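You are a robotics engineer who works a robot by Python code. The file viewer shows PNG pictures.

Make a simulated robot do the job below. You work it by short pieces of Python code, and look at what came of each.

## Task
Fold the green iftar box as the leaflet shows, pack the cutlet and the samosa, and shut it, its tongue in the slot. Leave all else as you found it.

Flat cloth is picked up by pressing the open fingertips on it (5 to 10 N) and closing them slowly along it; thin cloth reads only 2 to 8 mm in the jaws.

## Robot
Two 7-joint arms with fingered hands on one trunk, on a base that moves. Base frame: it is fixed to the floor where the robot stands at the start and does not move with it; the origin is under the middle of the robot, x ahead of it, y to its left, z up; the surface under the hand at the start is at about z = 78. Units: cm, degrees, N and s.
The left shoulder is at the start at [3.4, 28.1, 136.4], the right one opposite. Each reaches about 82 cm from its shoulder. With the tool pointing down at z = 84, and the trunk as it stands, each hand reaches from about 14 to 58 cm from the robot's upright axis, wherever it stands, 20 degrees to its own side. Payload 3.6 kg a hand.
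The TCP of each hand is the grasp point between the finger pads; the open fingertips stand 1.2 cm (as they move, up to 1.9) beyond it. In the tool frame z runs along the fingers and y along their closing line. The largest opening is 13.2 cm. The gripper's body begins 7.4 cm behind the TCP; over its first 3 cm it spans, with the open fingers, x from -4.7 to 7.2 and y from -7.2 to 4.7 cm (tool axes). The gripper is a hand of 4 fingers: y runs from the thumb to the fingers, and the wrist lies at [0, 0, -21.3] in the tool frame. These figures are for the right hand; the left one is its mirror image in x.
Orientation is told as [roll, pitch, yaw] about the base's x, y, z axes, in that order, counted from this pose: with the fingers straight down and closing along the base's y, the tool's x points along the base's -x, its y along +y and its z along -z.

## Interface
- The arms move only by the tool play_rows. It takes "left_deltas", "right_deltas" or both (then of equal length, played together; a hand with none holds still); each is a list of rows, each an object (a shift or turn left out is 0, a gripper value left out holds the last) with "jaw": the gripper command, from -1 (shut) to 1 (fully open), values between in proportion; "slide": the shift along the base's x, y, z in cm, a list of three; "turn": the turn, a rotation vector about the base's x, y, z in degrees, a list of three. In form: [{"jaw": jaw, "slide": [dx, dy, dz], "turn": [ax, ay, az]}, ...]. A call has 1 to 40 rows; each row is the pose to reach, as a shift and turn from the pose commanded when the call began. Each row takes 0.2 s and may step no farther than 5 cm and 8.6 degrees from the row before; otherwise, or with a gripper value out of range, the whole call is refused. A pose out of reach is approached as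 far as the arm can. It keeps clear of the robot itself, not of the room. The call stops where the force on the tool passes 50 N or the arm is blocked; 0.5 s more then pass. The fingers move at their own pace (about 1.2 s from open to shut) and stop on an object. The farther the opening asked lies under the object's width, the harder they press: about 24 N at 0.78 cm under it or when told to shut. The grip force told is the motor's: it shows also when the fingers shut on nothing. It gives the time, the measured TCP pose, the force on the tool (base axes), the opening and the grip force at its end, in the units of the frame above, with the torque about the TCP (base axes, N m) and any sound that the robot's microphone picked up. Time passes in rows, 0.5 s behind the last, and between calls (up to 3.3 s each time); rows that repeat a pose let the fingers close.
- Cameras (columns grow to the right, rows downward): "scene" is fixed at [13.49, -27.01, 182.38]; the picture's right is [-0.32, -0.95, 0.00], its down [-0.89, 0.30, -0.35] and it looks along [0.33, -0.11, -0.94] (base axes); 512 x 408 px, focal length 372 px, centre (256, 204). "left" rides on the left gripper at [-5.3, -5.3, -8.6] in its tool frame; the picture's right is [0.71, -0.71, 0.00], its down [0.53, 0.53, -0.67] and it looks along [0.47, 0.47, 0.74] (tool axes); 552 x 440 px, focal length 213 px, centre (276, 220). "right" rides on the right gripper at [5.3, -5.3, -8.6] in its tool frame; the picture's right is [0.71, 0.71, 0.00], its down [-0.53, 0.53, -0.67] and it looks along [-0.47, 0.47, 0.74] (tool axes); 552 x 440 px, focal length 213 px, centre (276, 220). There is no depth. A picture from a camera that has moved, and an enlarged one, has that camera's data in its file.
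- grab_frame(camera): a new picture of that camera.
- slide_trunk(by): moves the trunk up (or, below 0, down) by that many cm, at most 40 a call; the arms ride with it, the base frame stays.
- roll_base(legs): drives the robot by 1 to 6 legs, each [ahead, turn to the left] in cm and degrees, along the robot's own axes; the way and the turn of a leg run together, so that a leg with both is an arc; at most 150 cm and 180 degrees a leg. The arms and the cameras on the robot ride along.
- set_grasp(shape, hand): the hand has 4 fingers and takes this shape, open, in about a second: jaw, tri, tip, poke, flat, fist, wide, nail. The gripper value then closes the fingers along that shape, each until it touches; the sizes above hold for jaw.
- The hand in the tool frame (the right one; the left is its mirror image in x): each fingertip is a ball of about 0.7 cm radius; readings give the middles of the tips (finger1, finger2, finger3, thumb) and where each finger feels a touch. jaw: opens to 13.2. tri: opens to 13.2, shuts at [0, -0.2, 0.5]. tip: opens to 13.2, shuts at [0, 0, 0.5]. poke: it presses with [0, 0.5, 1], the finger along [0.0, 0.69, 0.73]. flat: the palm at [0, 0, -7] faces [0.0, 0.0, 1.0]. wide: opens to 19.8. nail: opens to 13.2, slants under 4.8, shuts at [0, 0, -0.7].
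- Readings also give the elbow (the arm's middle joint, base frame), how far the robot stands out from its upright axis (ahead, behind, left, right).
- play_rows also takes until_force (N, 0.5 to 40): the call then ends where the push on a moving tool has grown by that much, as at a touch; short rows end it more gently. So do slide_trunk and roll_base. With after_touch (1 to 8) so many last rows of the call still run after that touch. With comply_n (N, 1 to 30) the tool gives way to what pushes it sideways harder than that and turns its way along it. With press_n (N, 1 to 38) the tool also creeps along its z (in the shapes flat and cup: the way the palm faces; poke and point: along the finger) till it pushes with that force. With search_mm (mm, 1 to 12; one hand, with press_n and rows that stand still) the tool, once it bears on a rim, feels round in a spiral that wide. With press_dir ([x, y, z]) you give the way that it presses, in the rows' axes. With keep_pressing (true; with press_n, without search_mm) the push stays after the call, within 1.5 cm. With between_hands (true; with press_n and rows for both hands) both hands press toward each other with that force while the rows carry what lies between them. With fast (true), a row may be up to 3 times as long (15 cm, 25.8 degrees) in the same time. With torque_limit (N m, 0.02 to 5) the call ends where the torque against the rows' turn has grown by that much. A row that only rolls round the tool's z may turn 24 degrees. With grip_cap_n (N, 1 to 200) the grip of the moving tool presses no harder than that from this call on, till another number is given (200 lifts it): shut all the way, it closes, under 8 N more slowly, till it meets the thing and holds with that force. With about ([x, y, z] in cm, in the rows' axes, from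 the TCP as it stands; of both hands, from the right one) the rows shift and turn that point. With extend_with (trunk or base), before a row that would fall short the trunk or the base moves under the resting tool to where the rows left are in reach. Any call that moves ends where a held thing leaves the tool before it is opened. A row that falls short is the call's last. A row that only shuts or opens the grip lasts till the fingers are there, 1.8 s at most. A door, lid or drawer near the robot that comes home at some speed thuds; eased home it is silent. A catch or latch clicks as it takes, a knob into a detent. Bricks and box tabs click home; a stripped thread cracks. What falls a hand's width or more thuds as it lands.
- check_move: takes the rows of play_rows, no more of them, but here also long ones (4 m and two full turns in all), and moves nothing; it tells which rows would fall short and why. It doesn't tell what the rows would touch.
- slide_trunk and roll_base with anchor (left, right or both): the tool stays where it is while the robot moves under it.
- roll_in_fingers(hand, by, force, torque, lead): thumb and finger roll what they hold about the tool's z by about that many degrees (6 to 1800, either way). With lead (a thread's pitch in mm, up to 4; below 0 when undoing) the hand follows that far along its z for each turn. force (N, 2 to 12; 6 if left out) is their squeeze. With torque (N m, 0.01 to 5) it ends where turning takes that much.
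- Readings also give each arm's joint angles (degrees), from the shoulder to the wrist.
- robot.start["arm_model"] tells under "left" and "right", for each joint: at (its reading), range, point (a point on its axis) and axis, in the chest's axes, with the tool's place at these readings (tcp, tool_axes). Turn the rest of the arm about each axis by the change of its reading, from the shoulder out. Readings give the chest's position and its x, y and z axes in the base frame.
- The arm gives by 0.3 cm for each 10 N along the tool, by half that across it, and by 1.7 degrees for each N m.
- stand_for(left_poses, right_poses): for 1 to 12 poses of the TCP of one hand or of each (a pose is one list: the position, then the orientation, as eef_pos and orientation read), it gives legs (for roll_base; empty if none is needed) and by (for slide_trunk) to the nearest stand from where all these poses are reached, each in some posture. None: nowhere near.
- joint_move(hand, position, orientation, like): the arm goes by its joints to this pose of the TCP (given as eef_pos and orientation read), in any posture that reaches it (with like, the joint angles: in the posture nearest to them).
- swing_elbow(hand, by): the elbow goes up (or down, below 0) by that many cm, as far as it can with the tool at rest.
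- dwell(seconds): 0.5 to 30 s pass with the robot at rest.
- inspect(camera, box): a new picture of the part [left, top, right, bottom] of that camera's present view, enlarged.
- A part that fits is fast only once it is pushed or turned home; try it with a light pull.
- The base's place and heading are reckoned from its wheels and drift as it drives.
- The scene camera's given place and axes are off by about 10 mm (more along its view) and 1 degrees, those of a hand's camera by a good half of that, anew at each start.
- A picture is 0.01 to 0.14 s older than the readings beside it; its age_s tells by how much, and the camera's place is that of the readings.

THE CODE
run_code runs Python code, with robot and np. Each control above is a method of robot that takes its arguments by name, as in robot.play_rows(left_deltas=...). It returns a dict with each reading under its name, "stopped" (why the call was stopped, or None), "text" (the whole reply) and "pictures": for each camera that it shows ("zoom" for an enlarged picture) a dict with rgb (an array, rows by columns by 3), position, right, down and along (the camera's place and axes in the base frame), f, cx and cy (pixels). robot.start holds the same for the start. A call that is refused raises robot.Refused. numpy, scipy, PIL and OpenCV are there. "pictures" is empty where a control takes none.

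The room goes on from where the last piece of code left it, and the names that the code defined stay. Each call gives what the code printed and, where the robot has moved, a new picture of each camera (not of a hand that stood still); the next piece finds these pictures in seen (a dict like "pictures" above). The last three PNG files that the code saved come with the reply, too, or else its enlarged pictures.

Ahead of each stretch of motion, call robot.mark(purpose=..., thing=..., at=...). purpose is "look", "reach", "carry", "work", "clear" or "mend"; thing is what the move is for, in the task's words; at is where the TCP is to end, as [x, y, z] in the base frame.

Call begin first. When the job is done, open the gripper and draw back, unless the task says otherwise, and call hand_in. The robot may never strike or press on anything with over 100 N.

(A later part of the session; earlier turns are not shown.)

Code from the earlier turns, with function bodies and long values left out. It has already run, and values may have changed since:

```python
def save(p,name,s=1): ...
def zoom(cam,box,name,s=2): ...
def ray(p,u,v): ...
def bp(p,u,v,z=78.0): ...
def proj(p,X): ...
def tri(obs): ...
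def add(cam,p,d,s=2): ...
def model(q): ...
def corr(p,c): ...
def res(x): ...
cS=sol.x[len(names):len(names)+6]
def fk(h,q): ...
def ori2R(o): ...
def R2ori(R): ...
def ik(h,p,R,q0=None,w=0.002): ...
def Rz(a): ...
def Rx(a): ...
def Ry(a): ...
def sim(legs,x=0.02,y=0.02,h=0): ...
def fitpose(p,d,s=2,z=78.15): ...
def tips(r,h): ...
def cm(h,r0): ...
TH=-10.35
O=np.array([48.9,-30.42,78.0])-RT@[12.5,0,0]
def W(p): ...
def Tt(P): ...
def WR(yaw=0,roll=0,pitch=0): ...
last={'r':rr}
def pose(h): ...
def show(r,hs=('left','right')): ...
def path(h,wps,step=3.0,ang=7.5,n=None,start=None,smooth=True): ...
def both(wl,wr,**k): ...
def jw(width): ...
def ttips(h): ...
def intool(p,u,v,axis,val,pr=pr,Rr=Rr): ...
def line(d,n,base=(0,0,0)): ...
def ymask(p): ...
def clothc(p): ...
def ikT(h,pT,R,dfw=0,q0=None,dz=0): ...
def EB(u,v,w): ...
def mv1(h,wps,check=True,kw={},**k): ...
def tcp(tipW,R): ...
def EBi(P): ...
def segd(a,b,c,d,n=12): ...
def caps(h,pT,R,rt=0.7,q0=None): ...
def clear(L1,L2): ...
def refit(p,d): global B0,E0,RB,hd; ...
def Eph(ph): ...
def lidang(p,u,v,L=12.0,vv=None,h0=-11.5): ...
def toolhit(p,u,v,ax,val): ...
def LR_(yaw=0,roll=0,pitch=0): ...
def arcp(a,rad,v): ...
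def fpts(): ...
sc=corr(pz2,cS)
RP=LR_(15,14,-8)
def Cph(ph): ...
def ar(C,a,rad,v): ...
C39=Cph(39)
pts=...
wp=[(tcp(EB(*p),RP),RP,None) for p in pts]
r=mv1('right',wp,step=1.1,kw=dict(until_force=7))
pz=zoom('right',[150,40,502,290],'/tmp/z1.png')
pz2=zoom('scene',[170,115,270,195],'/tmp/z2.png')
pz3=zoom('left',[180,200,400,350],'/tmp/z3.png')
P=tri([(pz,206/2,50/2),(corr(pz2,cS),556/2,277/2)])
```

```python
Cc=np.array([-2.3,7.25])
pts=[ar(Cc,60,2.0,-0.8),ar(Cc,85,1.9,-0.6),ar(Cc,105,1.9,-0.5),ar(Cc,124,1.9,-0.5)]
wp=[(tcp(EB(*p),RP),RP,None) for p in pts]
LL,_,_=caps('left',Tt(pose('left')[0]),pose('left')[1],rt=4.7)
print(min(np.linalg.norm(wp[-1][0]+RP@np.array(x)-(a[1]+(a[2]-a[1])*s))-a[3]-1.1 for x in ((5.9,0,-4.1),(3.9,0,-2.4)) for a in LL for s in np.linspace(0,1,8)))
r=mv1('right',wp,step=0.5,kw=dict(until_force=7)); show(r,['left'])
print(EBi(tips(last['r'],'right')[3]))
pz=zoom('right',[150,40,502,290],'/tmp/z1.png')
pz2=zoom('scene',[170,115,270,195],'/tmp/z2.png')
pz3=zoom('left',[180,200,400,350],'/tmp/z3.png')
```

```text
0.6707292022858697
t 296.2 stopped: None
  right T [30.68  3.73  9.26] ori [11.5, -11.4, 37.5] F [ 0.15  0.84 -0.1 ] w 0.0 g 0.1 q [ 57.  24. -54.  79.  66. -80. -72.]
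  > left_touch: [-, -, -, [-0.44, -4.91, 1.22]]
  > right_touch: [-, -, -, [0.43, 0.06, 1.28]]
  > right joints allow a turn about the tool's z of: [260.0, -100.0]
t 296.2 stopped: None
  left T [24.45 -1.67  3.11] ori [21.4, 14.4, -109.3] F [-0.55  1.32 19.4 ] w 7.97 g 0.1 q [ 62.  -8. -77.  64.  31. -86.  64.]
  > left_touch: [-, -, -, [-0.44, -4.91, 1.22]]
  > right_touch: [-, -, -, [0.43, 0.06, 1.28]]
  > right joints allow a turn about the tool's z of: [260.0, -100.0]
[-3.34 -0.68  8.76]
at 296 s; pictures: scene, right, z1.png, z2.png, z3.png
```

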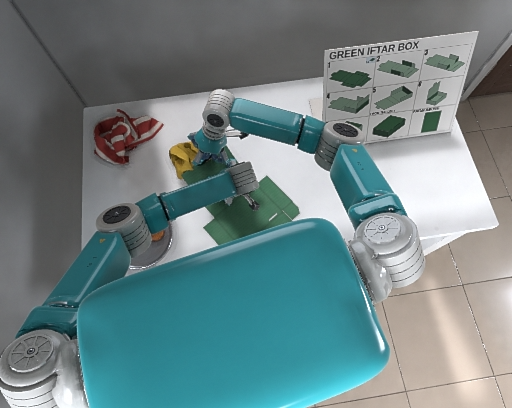

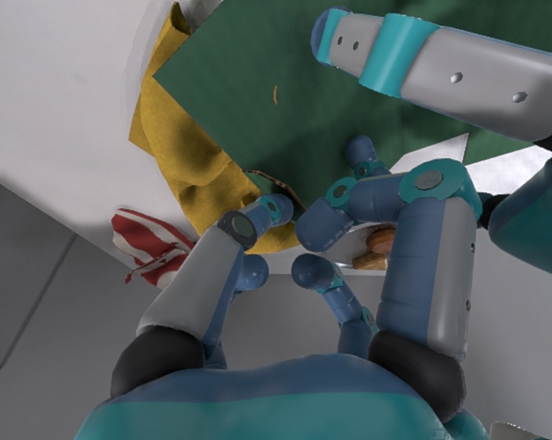

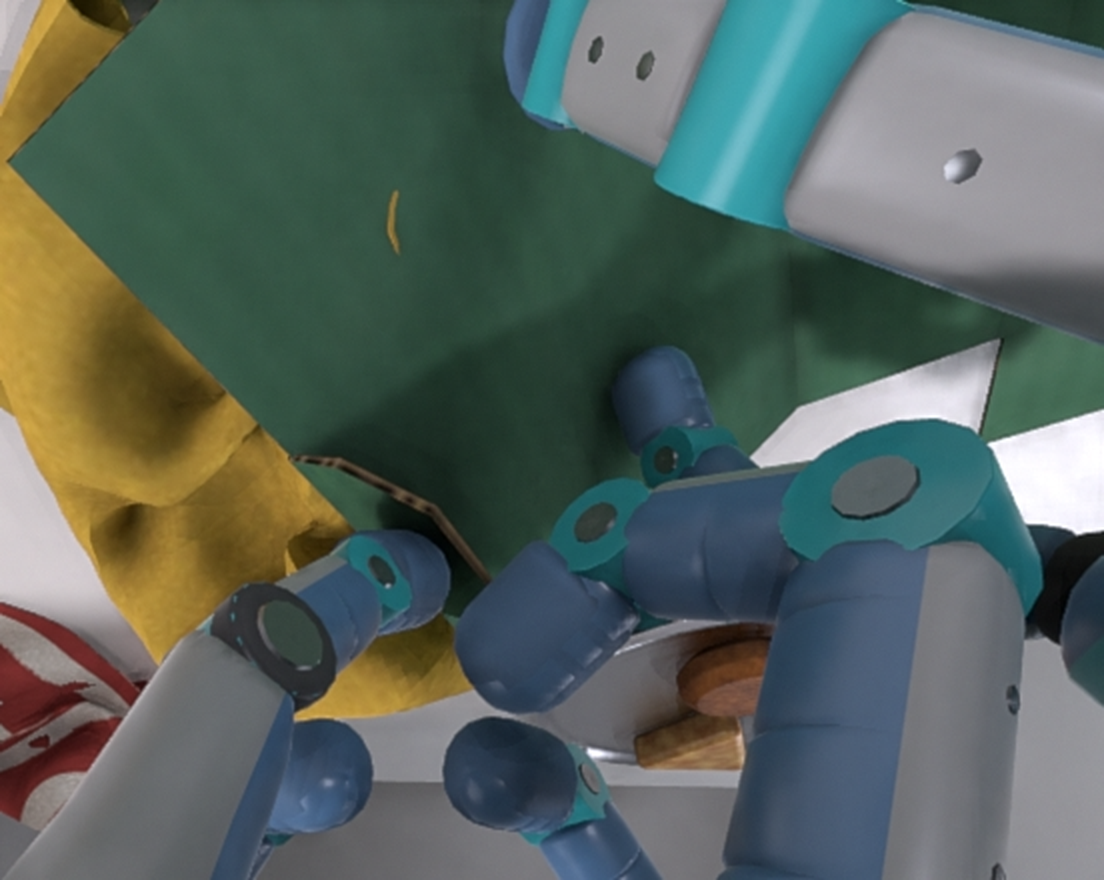

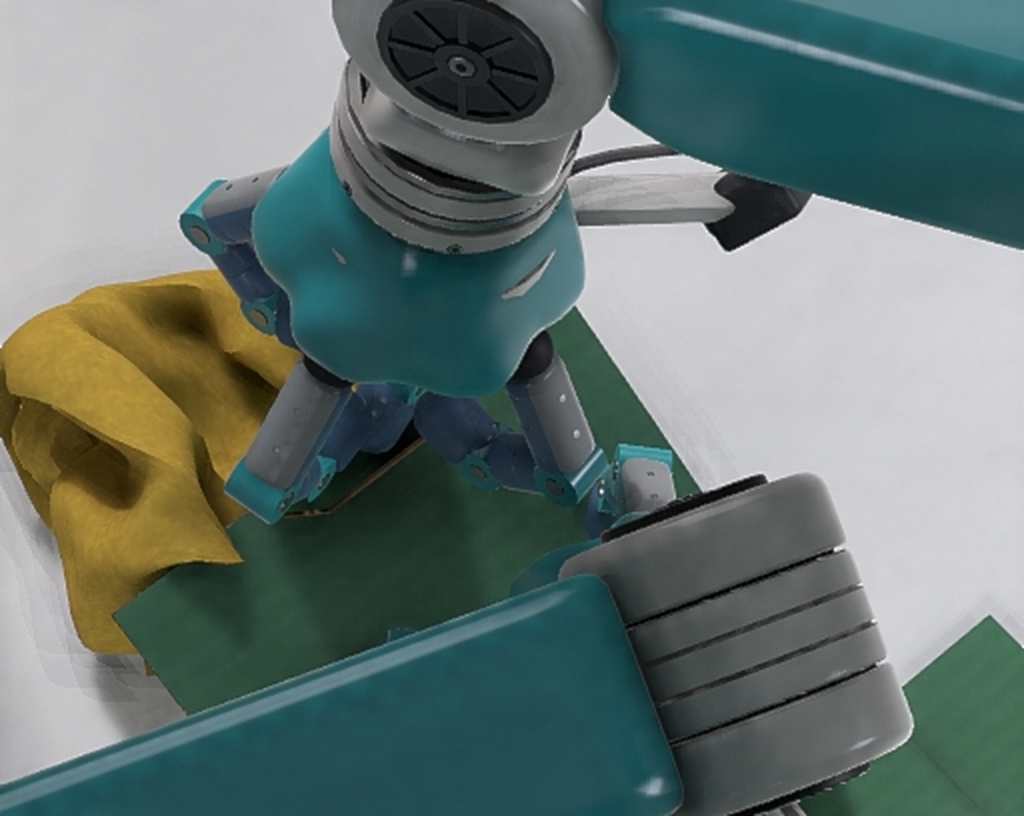

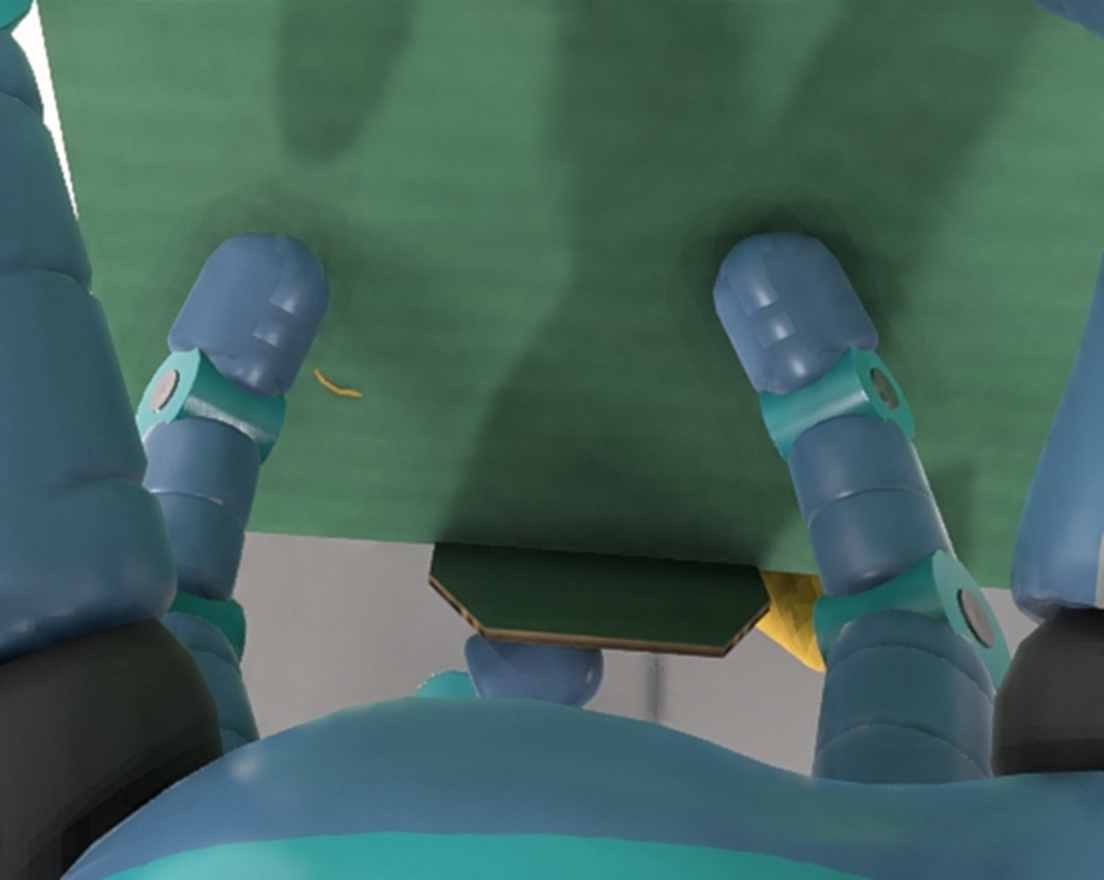

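```python
RJ=WR(yaw=50,roll=8,pitch=-8)
robot.mark(purpose='mend',thing='yellow cloth, now free of the tongue',at=[float(x) for x in EB(5,-1,12.5)])
r=mv1('right',[(tcp(EB(-2.4,-0.5,10.6),RP),RP,None),(tcp(EB(0.5,-0.8,12.3),RP),RP,None),(EB(5,-1,12.5),RJ,None)],step=2.2)
r=robot.set_grasp(shape='jaw',hand='right'); show(r)
pz=zoom('right',[100,0,502,320],'/tmp/z1.png')
pz2=zoom('scene',[155,100,275,196],'/tmp/z2.png')
pz3=zoom('left',[180,200,400,350],'/tmp/z3.png')
```

```text
t 297.8 stopped: None
  right T [37.56  8.29 12.55] ori [-1.3, -11.3, 40.4] F [ 0.78 -0.37 -0.2 ] w 0.0 g 0.0 q [ 71.  13. -58.  55.  61. -80. -79.]
  > left_touch: [-, -, -, [-0.42, -4.87, 1.12]]
  > right joints allow a turn about the tool's z of: [270.0, -90.0]
t 298.7 stopped: None
  left T [24.45 -1.67  3.12] ori [21.2, 14.4, -109.1] F [-1.07  1.43 18.8 ] w 7.98 g 0.0 q [ 62.  -8. -76.  64.  32. -86.  63.]
  right T [37.53  8.26 12.54] ori [-1.2, -11.4, 40.4] F [-0.59 -0.11 -0.9 ] w 12.73 g 0.1 q [ 71.  13. -58.  56.  61. -80. -78.]
  > left_touch: [-, -, -, [-0.45, -4.88, 1.22]]
at 299 s; pictures: scene, right, z1.png, z2.png, z3.png
```

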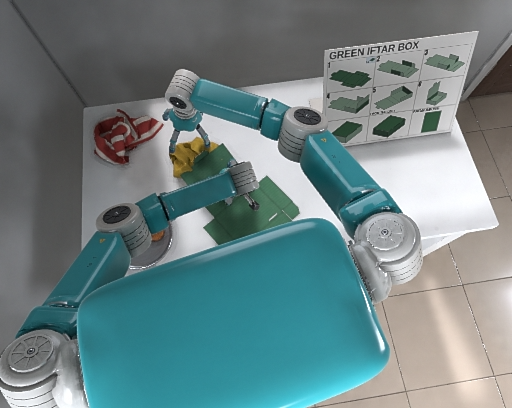

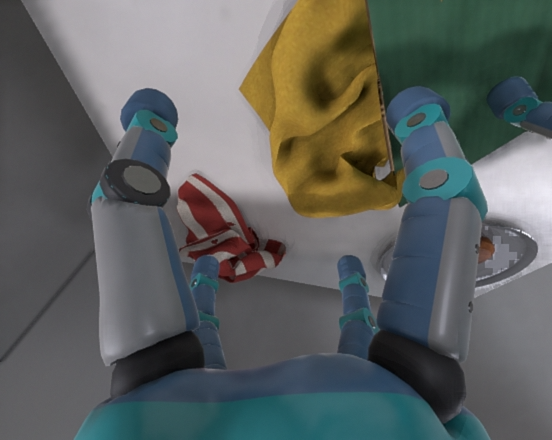

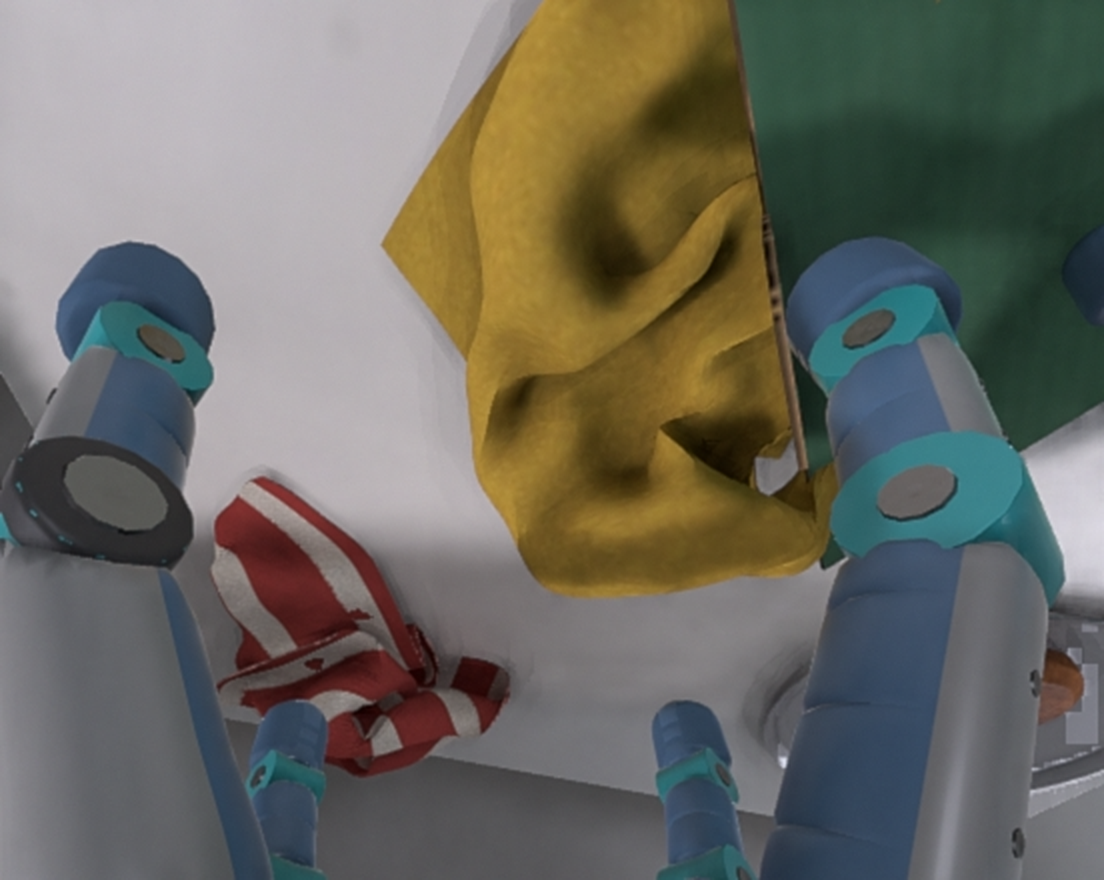

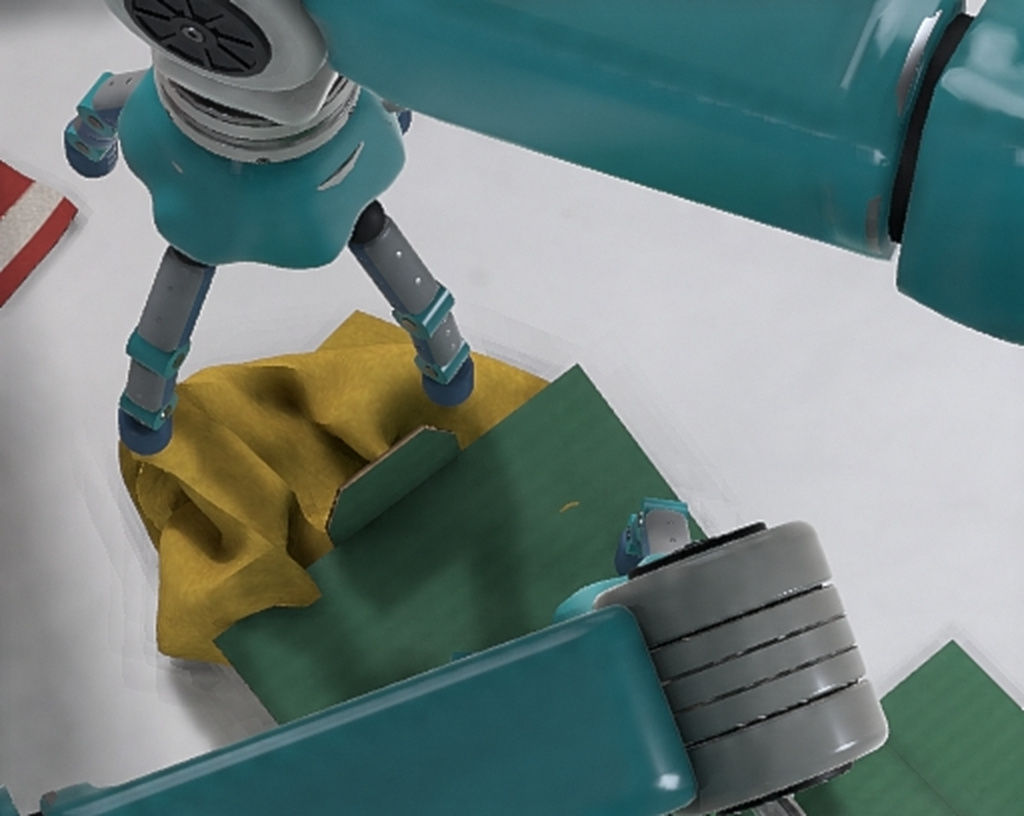

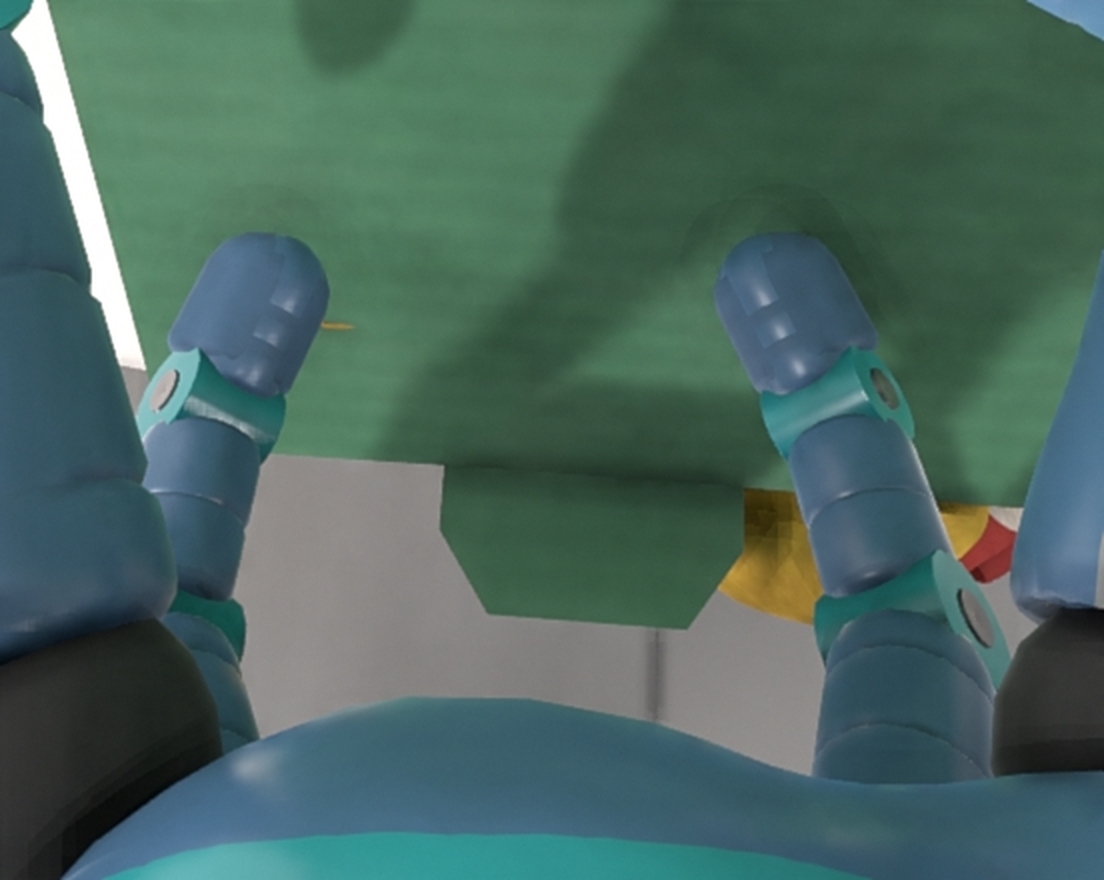

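```python
sc=corr(pz2,cS)
print('lid',lidang(sc,577,364,vv=-8.13),lidang(sc,460,450,vv=-2.8),lidang(sc,335,545,vv=2.8))
def T3(*a):
    P=tri([(p,u/2,v/2) for p,u,v in a]); return EBi(P[0]).round(2),np.round(P[1],2)
rt_=T3((sc,460,450),(pz3,443,464)); tp_=T3((sc,424,426),(pz3,487,613),(pz,778,322)); print(rt_,tp_,T3((sc,335,545),(pz3,744,484)),T3((sc,340,488),(pz3,688,628),(pz,806,475)))
print('corner of cloth',T3((sc,357,310),(pz,382,244)))
print('pit',T3((sc,290,385),(pz,510,400)), 'fold',T3((sc,290,495),(pz,662,423)))
print('T',EBi(bp(sc,570/2,507/2,78+3.6)))
print(clothc(pz2))
```

```text
lid (np.float64(5.3), np.float64(29.5)) (np.float64(2.8), np.float64(30.0)) (np.float64(2.6), np.float64(30.0))
(array([-0.73, -2.74,  5.14]), array([0.3, 0.3])) (array([-0.91, -1.68,  7.87]), array([0.43, 0.35, 0.27])) (array([-0.84,  2.96,  5.15]), array([0.35, 0.35])) (array([-0.95,  1.99,  7.92]), array([0.47, 0.36, 0.3 ]))
corner of cloth (array([ 8.3 , -5.05,  1.13]), array([0.26, 0.26]))
pit (array([ 5.78, -0.44,  4.18]), array([0.18, 0.18])) fold (array([2.15, 2.2 , 4.02]), array([0.37, 0.37]))
T [-4.34 -4.91  3.6 ]
(array([36.18, 10.06,  2.  ]), array([28.67,  0.32,  2.  ]), array([42.28, 15.88,  2.  ]))
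at 299 s; pictures: none, as the robot has not moved
```

```python
RG=LR_(45,0,-15)
robot.mark(purpose='mend',thing='yellow cloth',at=[float(x) for x in EB(6.4,-2.5,2.2)])
rows=path('right',[(EB(7,-2.2,8),RG,None),(EB(6.6,-2.5,4.2),RG,None)],step=2.2)
for rw in rows: rw['jaw']=float(jw(5.2))
print(robot.check_move(right_deltas=rows)['text'].split('\n')[0])
r=robot.play_rows(right_deltas=rows); show(r,['right'])
r=mv1('right',[(EB(6.5,-2.5,2.1),RG,None)],step=0.5,kw=dict(until_force=4))
print([EBi(p).round(2) for p in tips(last['r'],'right')])
pz=zoom('right',[100,20,502,320],'/tmp/z1.png')
```

```text
every row is in reach
t 300.4 stopped: None
  right T [39.84  7.53  4.07] ori [-10.8, -10.4, 68.8] F [-0.28 -0.15 -0.2 ] w 5.34 g 0.1 q [  68.    7.  -63.   41.   58.  -65. -111.]
  > left_touch: [-, -, -, [-0.38, -4.85, 1.25]]
  > right joints allow a turn about the tool's z of: [270.0, -60.0]
t 302.1 stopped: None
  right T [39.93  7.79  2.24] ori [-10.6, -10.3, 68.6] F [ 0.47 -0.32  0.1 ] w 5.22 g 0.1 q [  68.    3.  -63.   33.   59.  -62. -115.]
  > left_touch: [-, -, -, [-0.36, -4.91, 1.18]]
  > right joints allow a turn about the tool's z of: [270.0, -60.0]
[array([ 4.58, -4.76,  1.09]), array([ 4.58, -0.3 ,  1.2 ]), array([ 9.02, -0.1 ,  2.39]), array([ 8.83, -4.82,  2.28])]
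at 302 s; pictures: scene, right, z1.png
```

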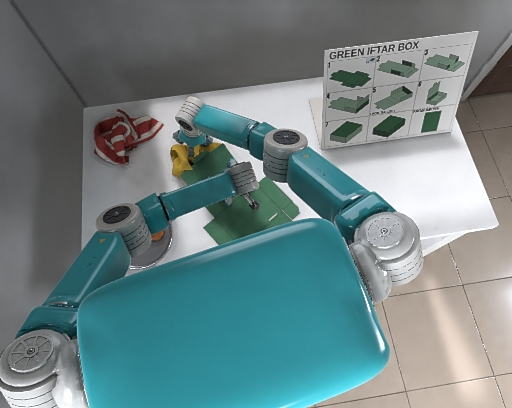

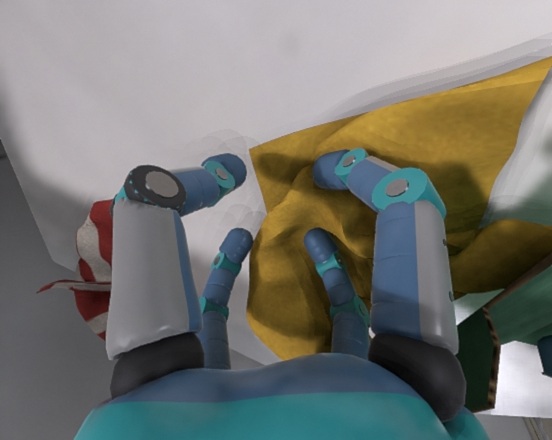

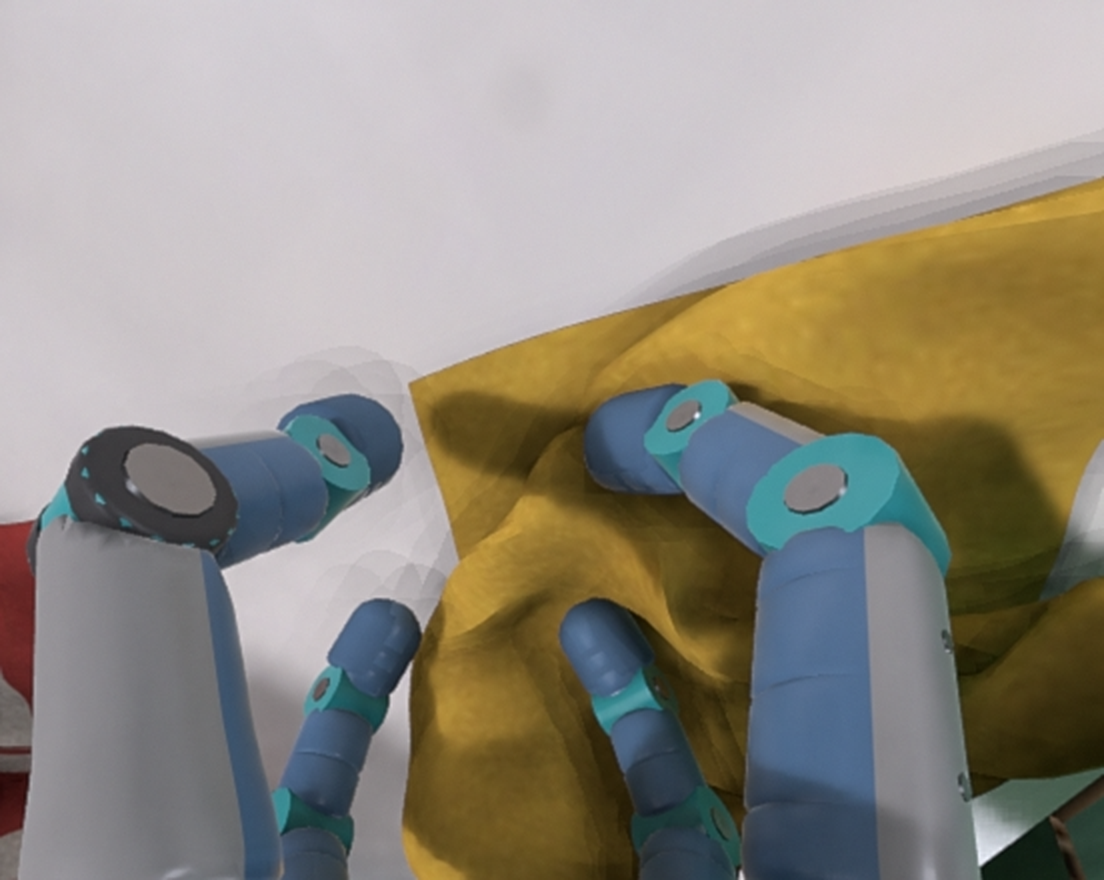

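```python
robot.mark(purpose='mend',thing='yellow cloth',at=[float(x) for x in EB(11.3,-3.6,3.2)])
rows=[{'slide':[0,0,-0.1*min(i+1,3)],'jaw':-1.0} for i in range(5)]
r=robot.play_rows(right_deltas=rows); show(r,['right'])
RG2=LR_(45,0,-34)
r=mv1('right',[(EB(8,-2.7,2.8),LR_(45,0,-21),None),(EB(11.5,-3.7,3.2),RG2,None)],step=0.8,kw=dict(until_force=3))
pz2=zoom('scene',[155,90,275,186],'/tmp/z2.png')
pz3=zoom('left',[180,200,400,350],'/tmp/z3.png')
```

```text
t 303.6 stopped: None
  right T [40.07  7.86  1.86] ori [-10.6, -10.3, 68.6] F [-1.17  0.29  1.8 ] w 1.31 g 0.1 q [  68.    2.  -63.   30.   59.  -61. -116.]
  > left_mean force: [-0.45, 0.58, 18.25]
  > left_touch: [-, -, -, [-0.41, -4.88, 1.22]]
  > right_mean force: [-0.42, 0.0, 1.84]
  > right joints allow a turn about the tool's z of: [290.0, -50.0]
t 306.7 stopped: None
  right T [44.59  9.5   3.37] ori [-25.5, -23.5, 73.1] F [-0.63 -0.42  0.6 ] w 0.01 g 24.2 q [  64.    7.  -65.   40.   47.  -44. -106.]
  > left_touch: [-, -, -, [-0.46, -4.86, 1.22]]
  > right joints allow a turn about the tool's z of: [150.0, -70.0]
at 307 s; pictures: scene, right, z2.png, z3.png
```

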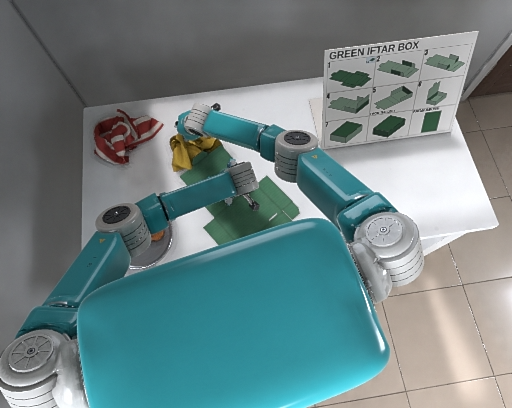

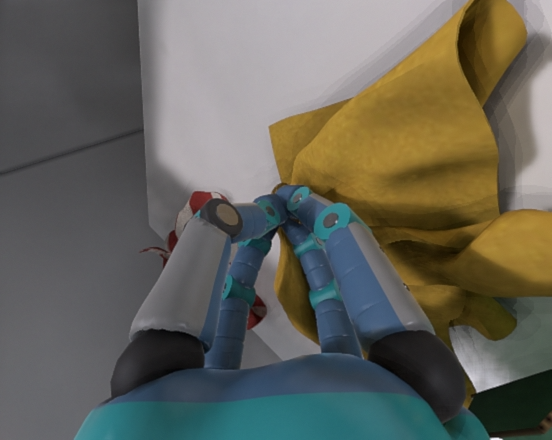

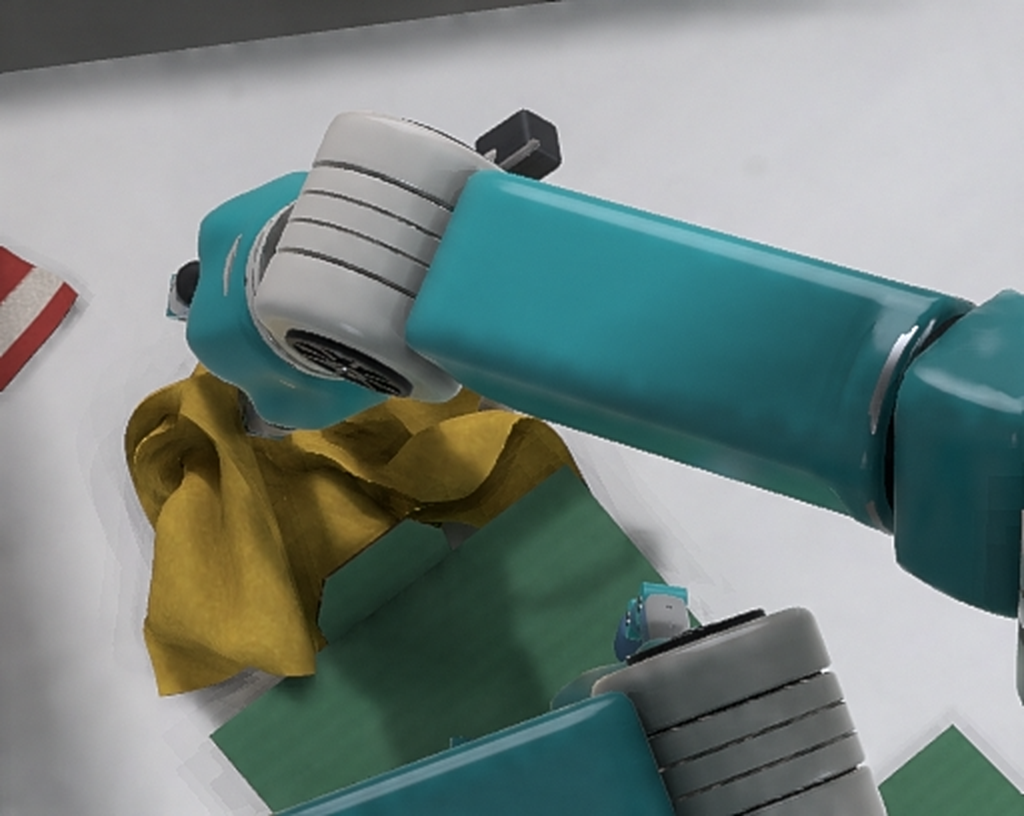

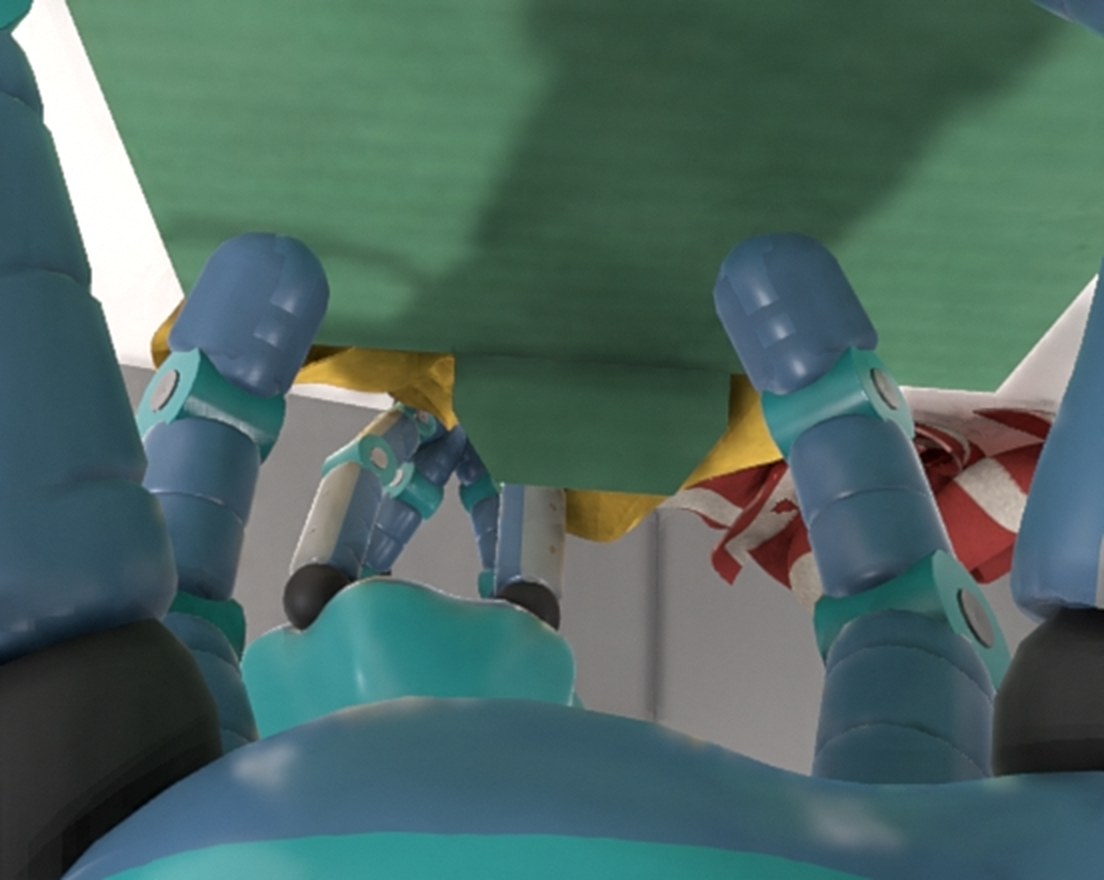

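```python
RH=WR(yaw=70,roll=15,pitch=-28)
robot.mark(purpose='mend',thing='put the yellow cloth back',at=[float(x) for x in W([48,0,12])])
r=mv1('right',[(W([47,9,8]),LR_(45,0,-36),None),(W([48.5,5,13]),RH,None),(W([48.5,-0.5,14]),RH,None)],step=1.2,kw=dict(until_force=3))
pz2=zoom('scene',[155,80,285,184],'/tmp/z2.png')
pz3=zoom('left',[180,200,400,350],'/tmp/z3.png')
```

```text
t 314.4 stopped: None
  right T [48.37 -0.27 13.81] ori [-23.0, -22.3, 67.9] F [-0.51  1.13 -0.2 ] w 0.01 g 23.4 q [  67.   28.  -61.   62.   56.  -58. -105.]
  > left_touch: [-, -, -, [-0.37, -4.9, 1.18]]
  > right joints allow a turn about the tool's z of: [320.0, -70.0]
at 315 s; pictures: scene, right, z2.png, z3.png
```

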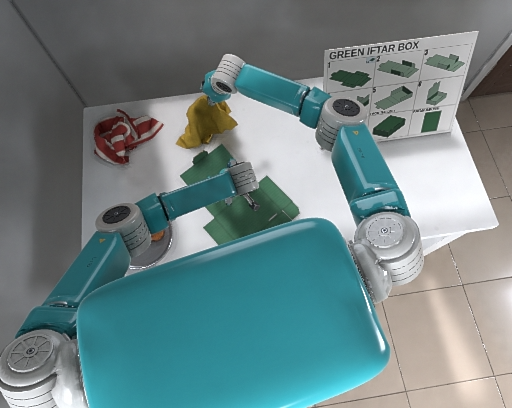

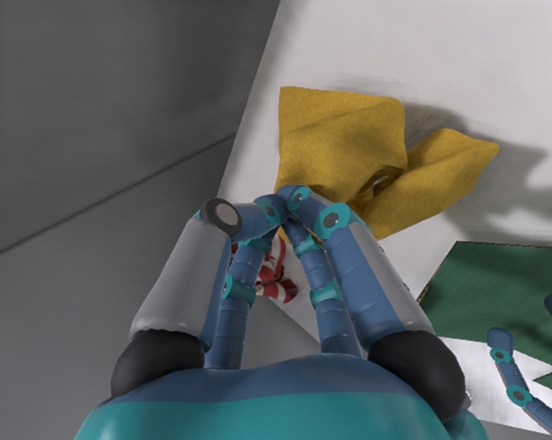

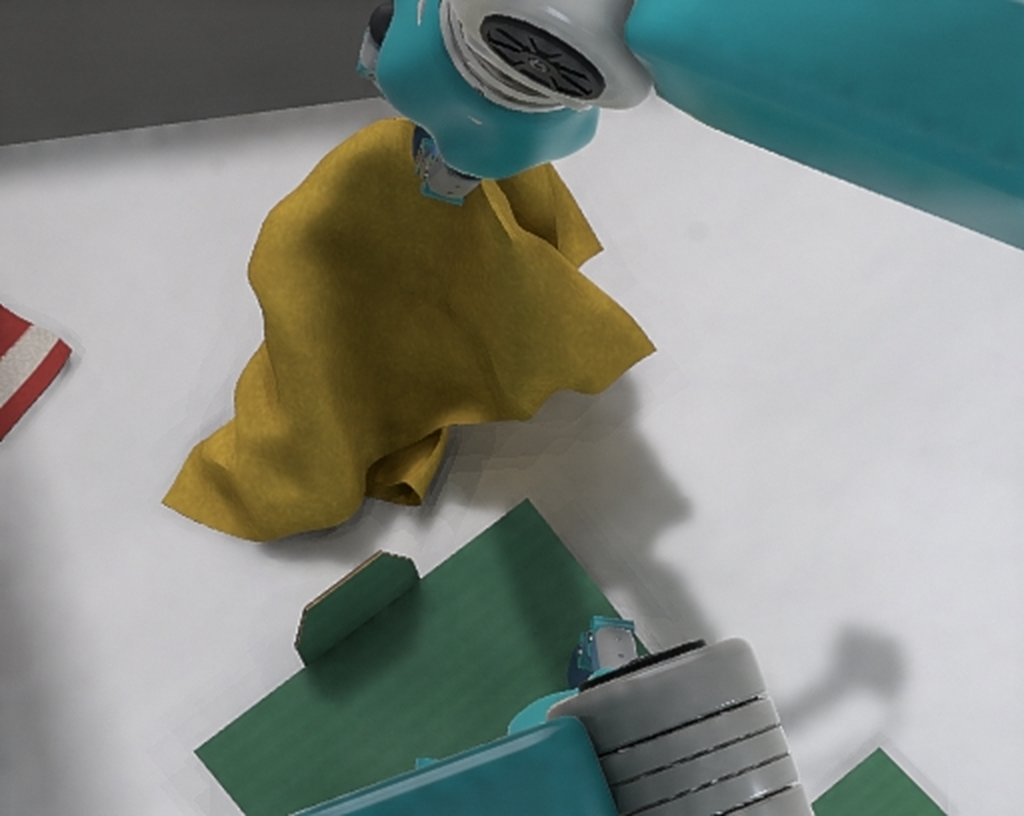

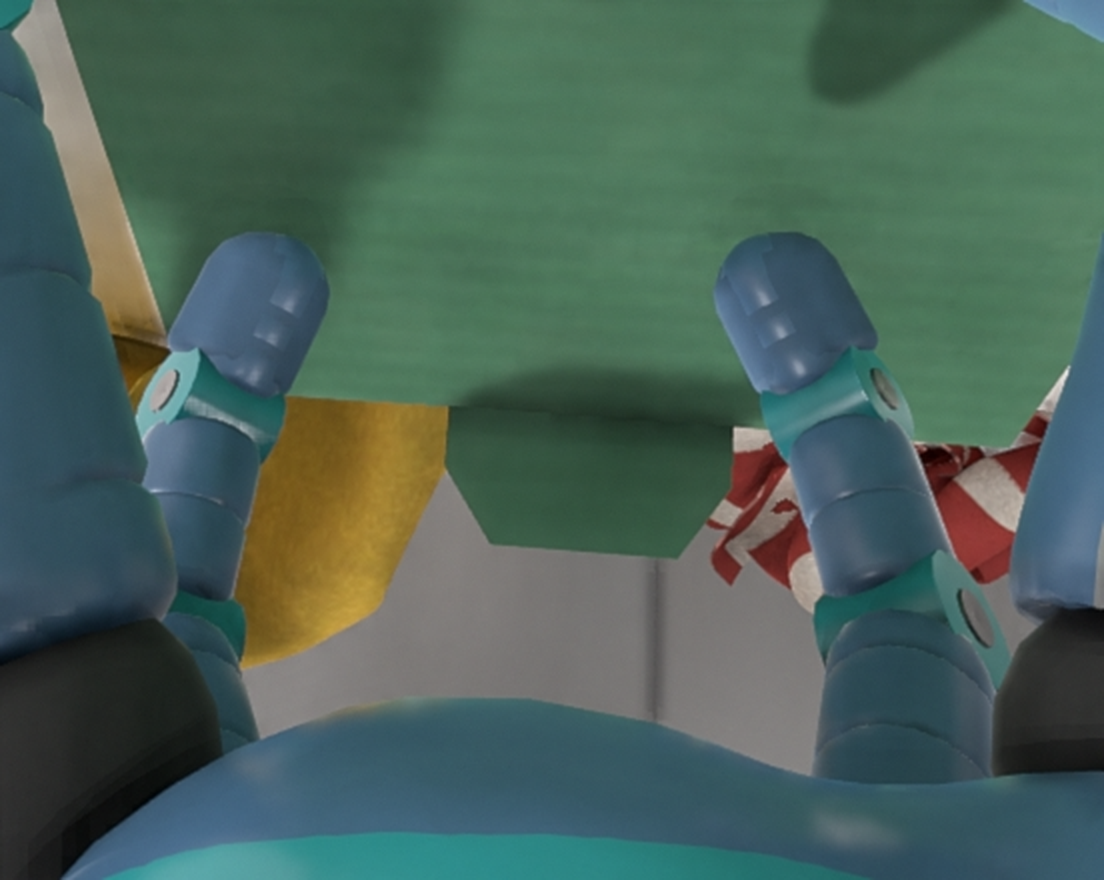

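```python
RH2=WR(yaw=66,roll=15,pitch=-34)
robot.mark(purpose='mend',thing='put the yellow cloth back',at=[float(x) for x in W([49,-2.8,4.5])])
rows=path('right',[(W([49.2,-2.6,10]),RH2,None),(W([49,-2.8,4.8]),RH2,None)],step=1.8)
rows+=[dict(rows[-1],jaw=float(jw(5))) for _ in range(3)]
c=robot.check_move(right_deltas=rows)['text'].split('\n')[0]; print(c)
assert 'every row' in c
r=robot.play_rows(right_deltas=rows); show(r,['right'])
robot.mark(purpose='clear',thing='yellow cloth',at=[float(x) for x in W([34,-12,12])])
r=mv1('right',[(W([45,-4.5,11]),RH2,None),(W([34,-12,13]),WR(yaw=55,roll=10,pitch=-10),None)],step=3.5)
pz2=zoom('scene',[155,80,315,240],'/tmp/z2.png')
print(clothc(pz2))
```

```text
every row is in reach
t 317.2 stopped: None
  right T [48.88 -2.92  4.75] ori [-28.1, -24.8, 66.8] F [ 0.19 -0.47 -0.1 ] w 5.09 g 0.1 q [  58.   26.  -64.   57.   44.  -45. -100.]
  > left_mean force: [0.05, -0.06, 17.64]
  > left_touch: [-, -, -, [-0.38, -4.91, 1.18]]
  > right_mean force: [-0.39, -0.19, 0.01]
  > right joints allow a turn about the tool's z of: [290.0, -120.0]
t 319.1 stopped: None
  right T [ 34.03 -12.05  13.03] ori [-2.4, -14.1, 45.8] F [ 0.72 -0.07  0.2 ] w 5.09 g 0.1 q [ 54.  50. -55.  99.  66. -78. -80.]
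  > left_touch: [-, -, -, [-0.41, -4.94, 1.23]]
  > right joints allow a turn about the tool's z of: [290.0, -90.0]
(array([46.56,  1.83,  2.  ]), array([39.12, -8.66,  2.  ]), array([56.51, 12.81,  2.  ]))
at 319 s; pictures: scene, right, z2.png
```

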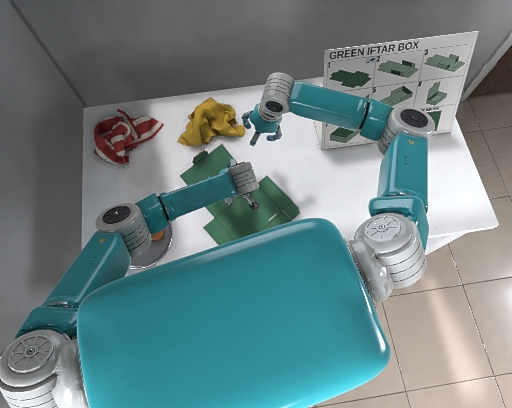

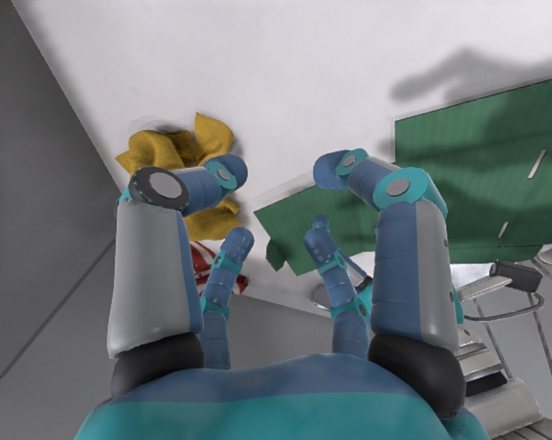

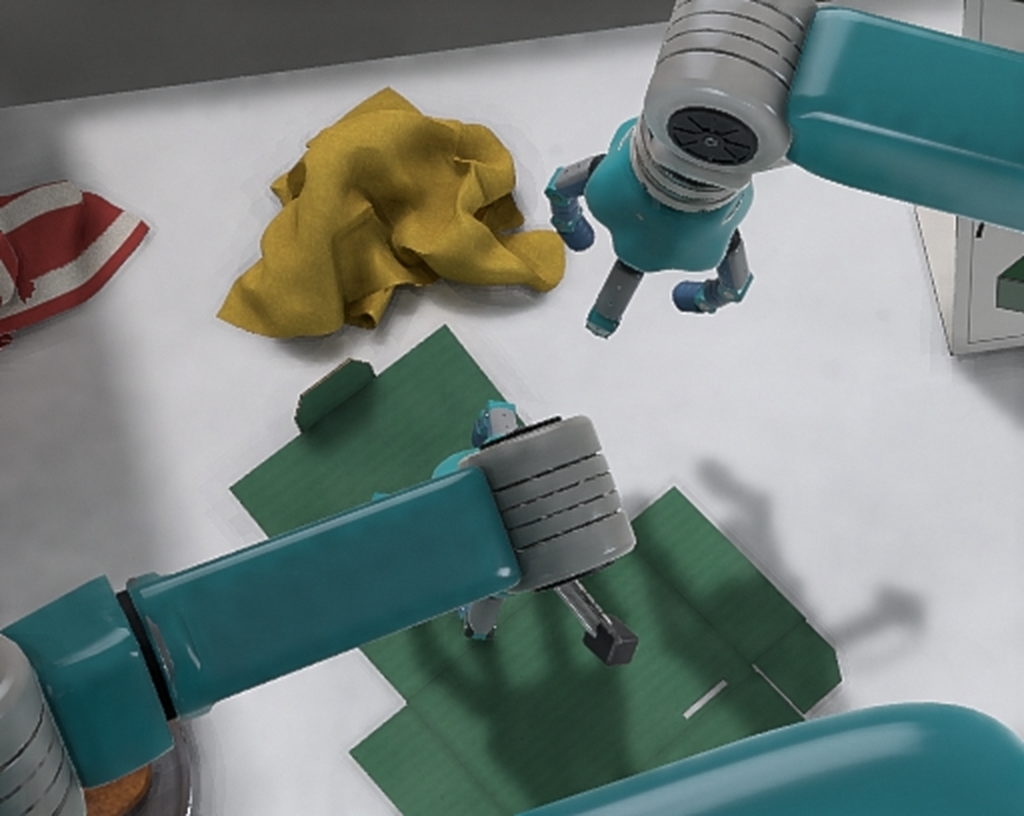

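```python
pL,RLc=pose('left')
robot.mark(purpose='clear',thing='green iftar box',at=[float(x) for x in pL+[0,0,8]])
r=robot.play_rows(left_deltas=[{'slide':[0,0,z]} for z in (1.2,3.5,6,8)]); show(r,['left'])
robot.mark(purpose='reach',thing='green iftar box',at=[float(x) for x in W([11,-8,11])])
r=robot.roll_base(legs=[[-12,-10]]); show(r)
print(r['robot x, y, heading'],r['chest position'],r['stands out'])
last['chest']=(r['chest position'],r['chest axes'])
x,y,h_=r['robot x, y, heading']; print('axis',Tt([x,y,78]),h_-TH)
pz2=zoom('scene',[130,80,340,280],'/tmp/z2.png')
```

```text
t 320.3 stopped: None
  left T [24.29 -1.61 10.32] ori [22.3, 14.0, -108.9] F [ 0.47 -0.32 -1.3 ] w 8.11 g 0.0 q [ 66.  -5. -71.  75.  34. -96.  64.]
  > left joints allow a turn about the tool's z of: [190.0, -50.0]
t 322.1 stopped: None
  left T [ 10.94 -10.07  10.31] ori [22.4, 14.1, -119.4] F [-0.79 -1.26 -0.9 ] w 8.11 g 0.1 q [ 66.  -5. -71.  75.  34. -96.  64.]
  right T [ 18.61 -22.19  13.11] ori [-2.3, -13.9, 35.7] F [-0.15  0.28 -0.5 ] w 5.09 g 0.0 q [ 54.  50. -55.  99.  66. -79. -80.]
[4.81, -23.74, -9.7] [5.44, -23.46, 121.18] [54.7, 25.8, 35.7, 53.9]
axis [-32.07  -1.35   0.  ] 0.6500000000000004
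at 322 s; pictures: scene, right, left, z2.png
```

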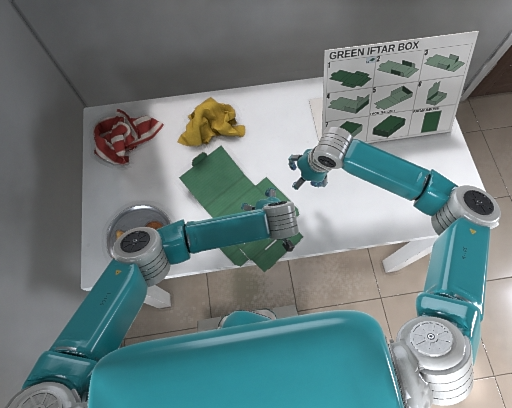

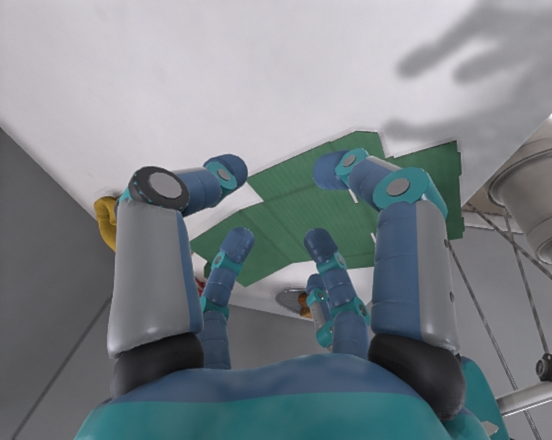

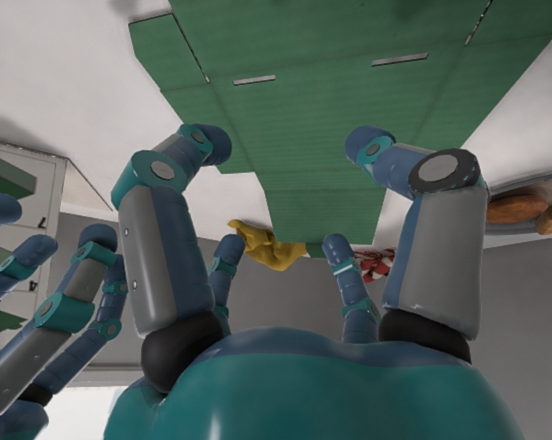

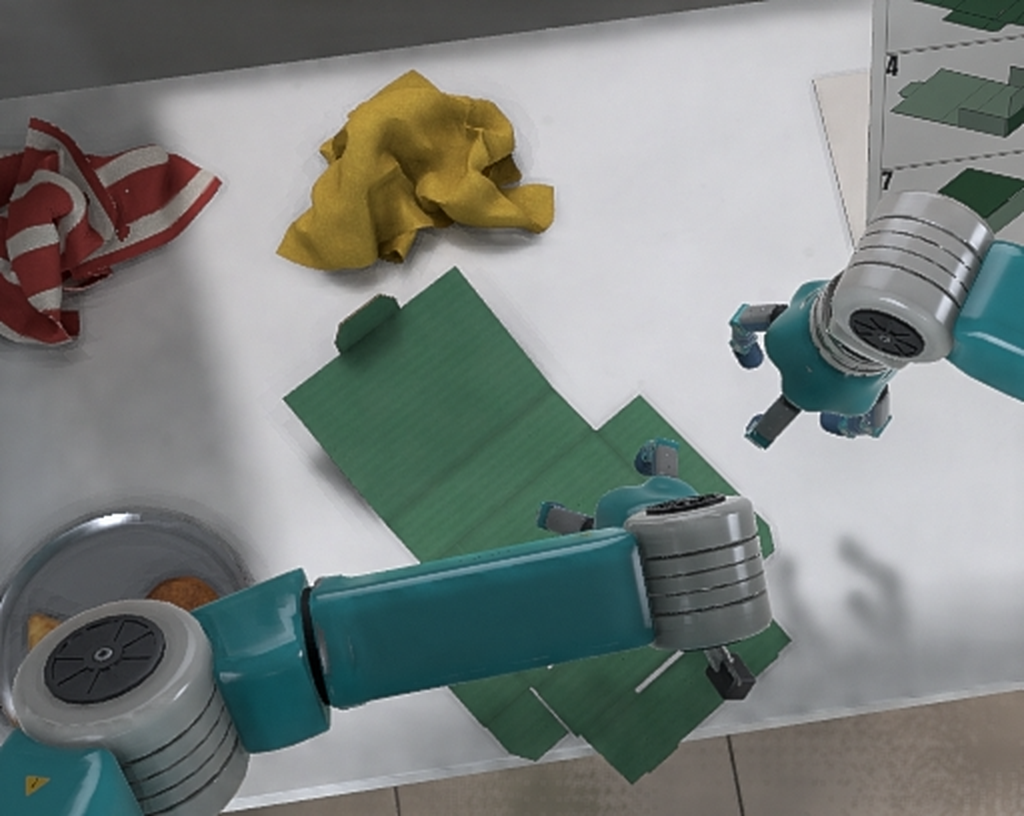

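```python
pl=zoom('left',[110,0,552,280],'/tmp/z1.png')
pr=zoom('right',[300,60,552,260],'/tmp/z3.png')
ps=zoom('scene',[170,135,320,280],'/tmp/z2.png')
print(cS,O,TH)
```

```text
[ 0.42  0.4  -0.2  -0.06 -0.71 -0.3 ] [ 36.6  -28.17  78.  ] -10.35
at 322 s; pictures: z1.png, z3.png, z2.png
```

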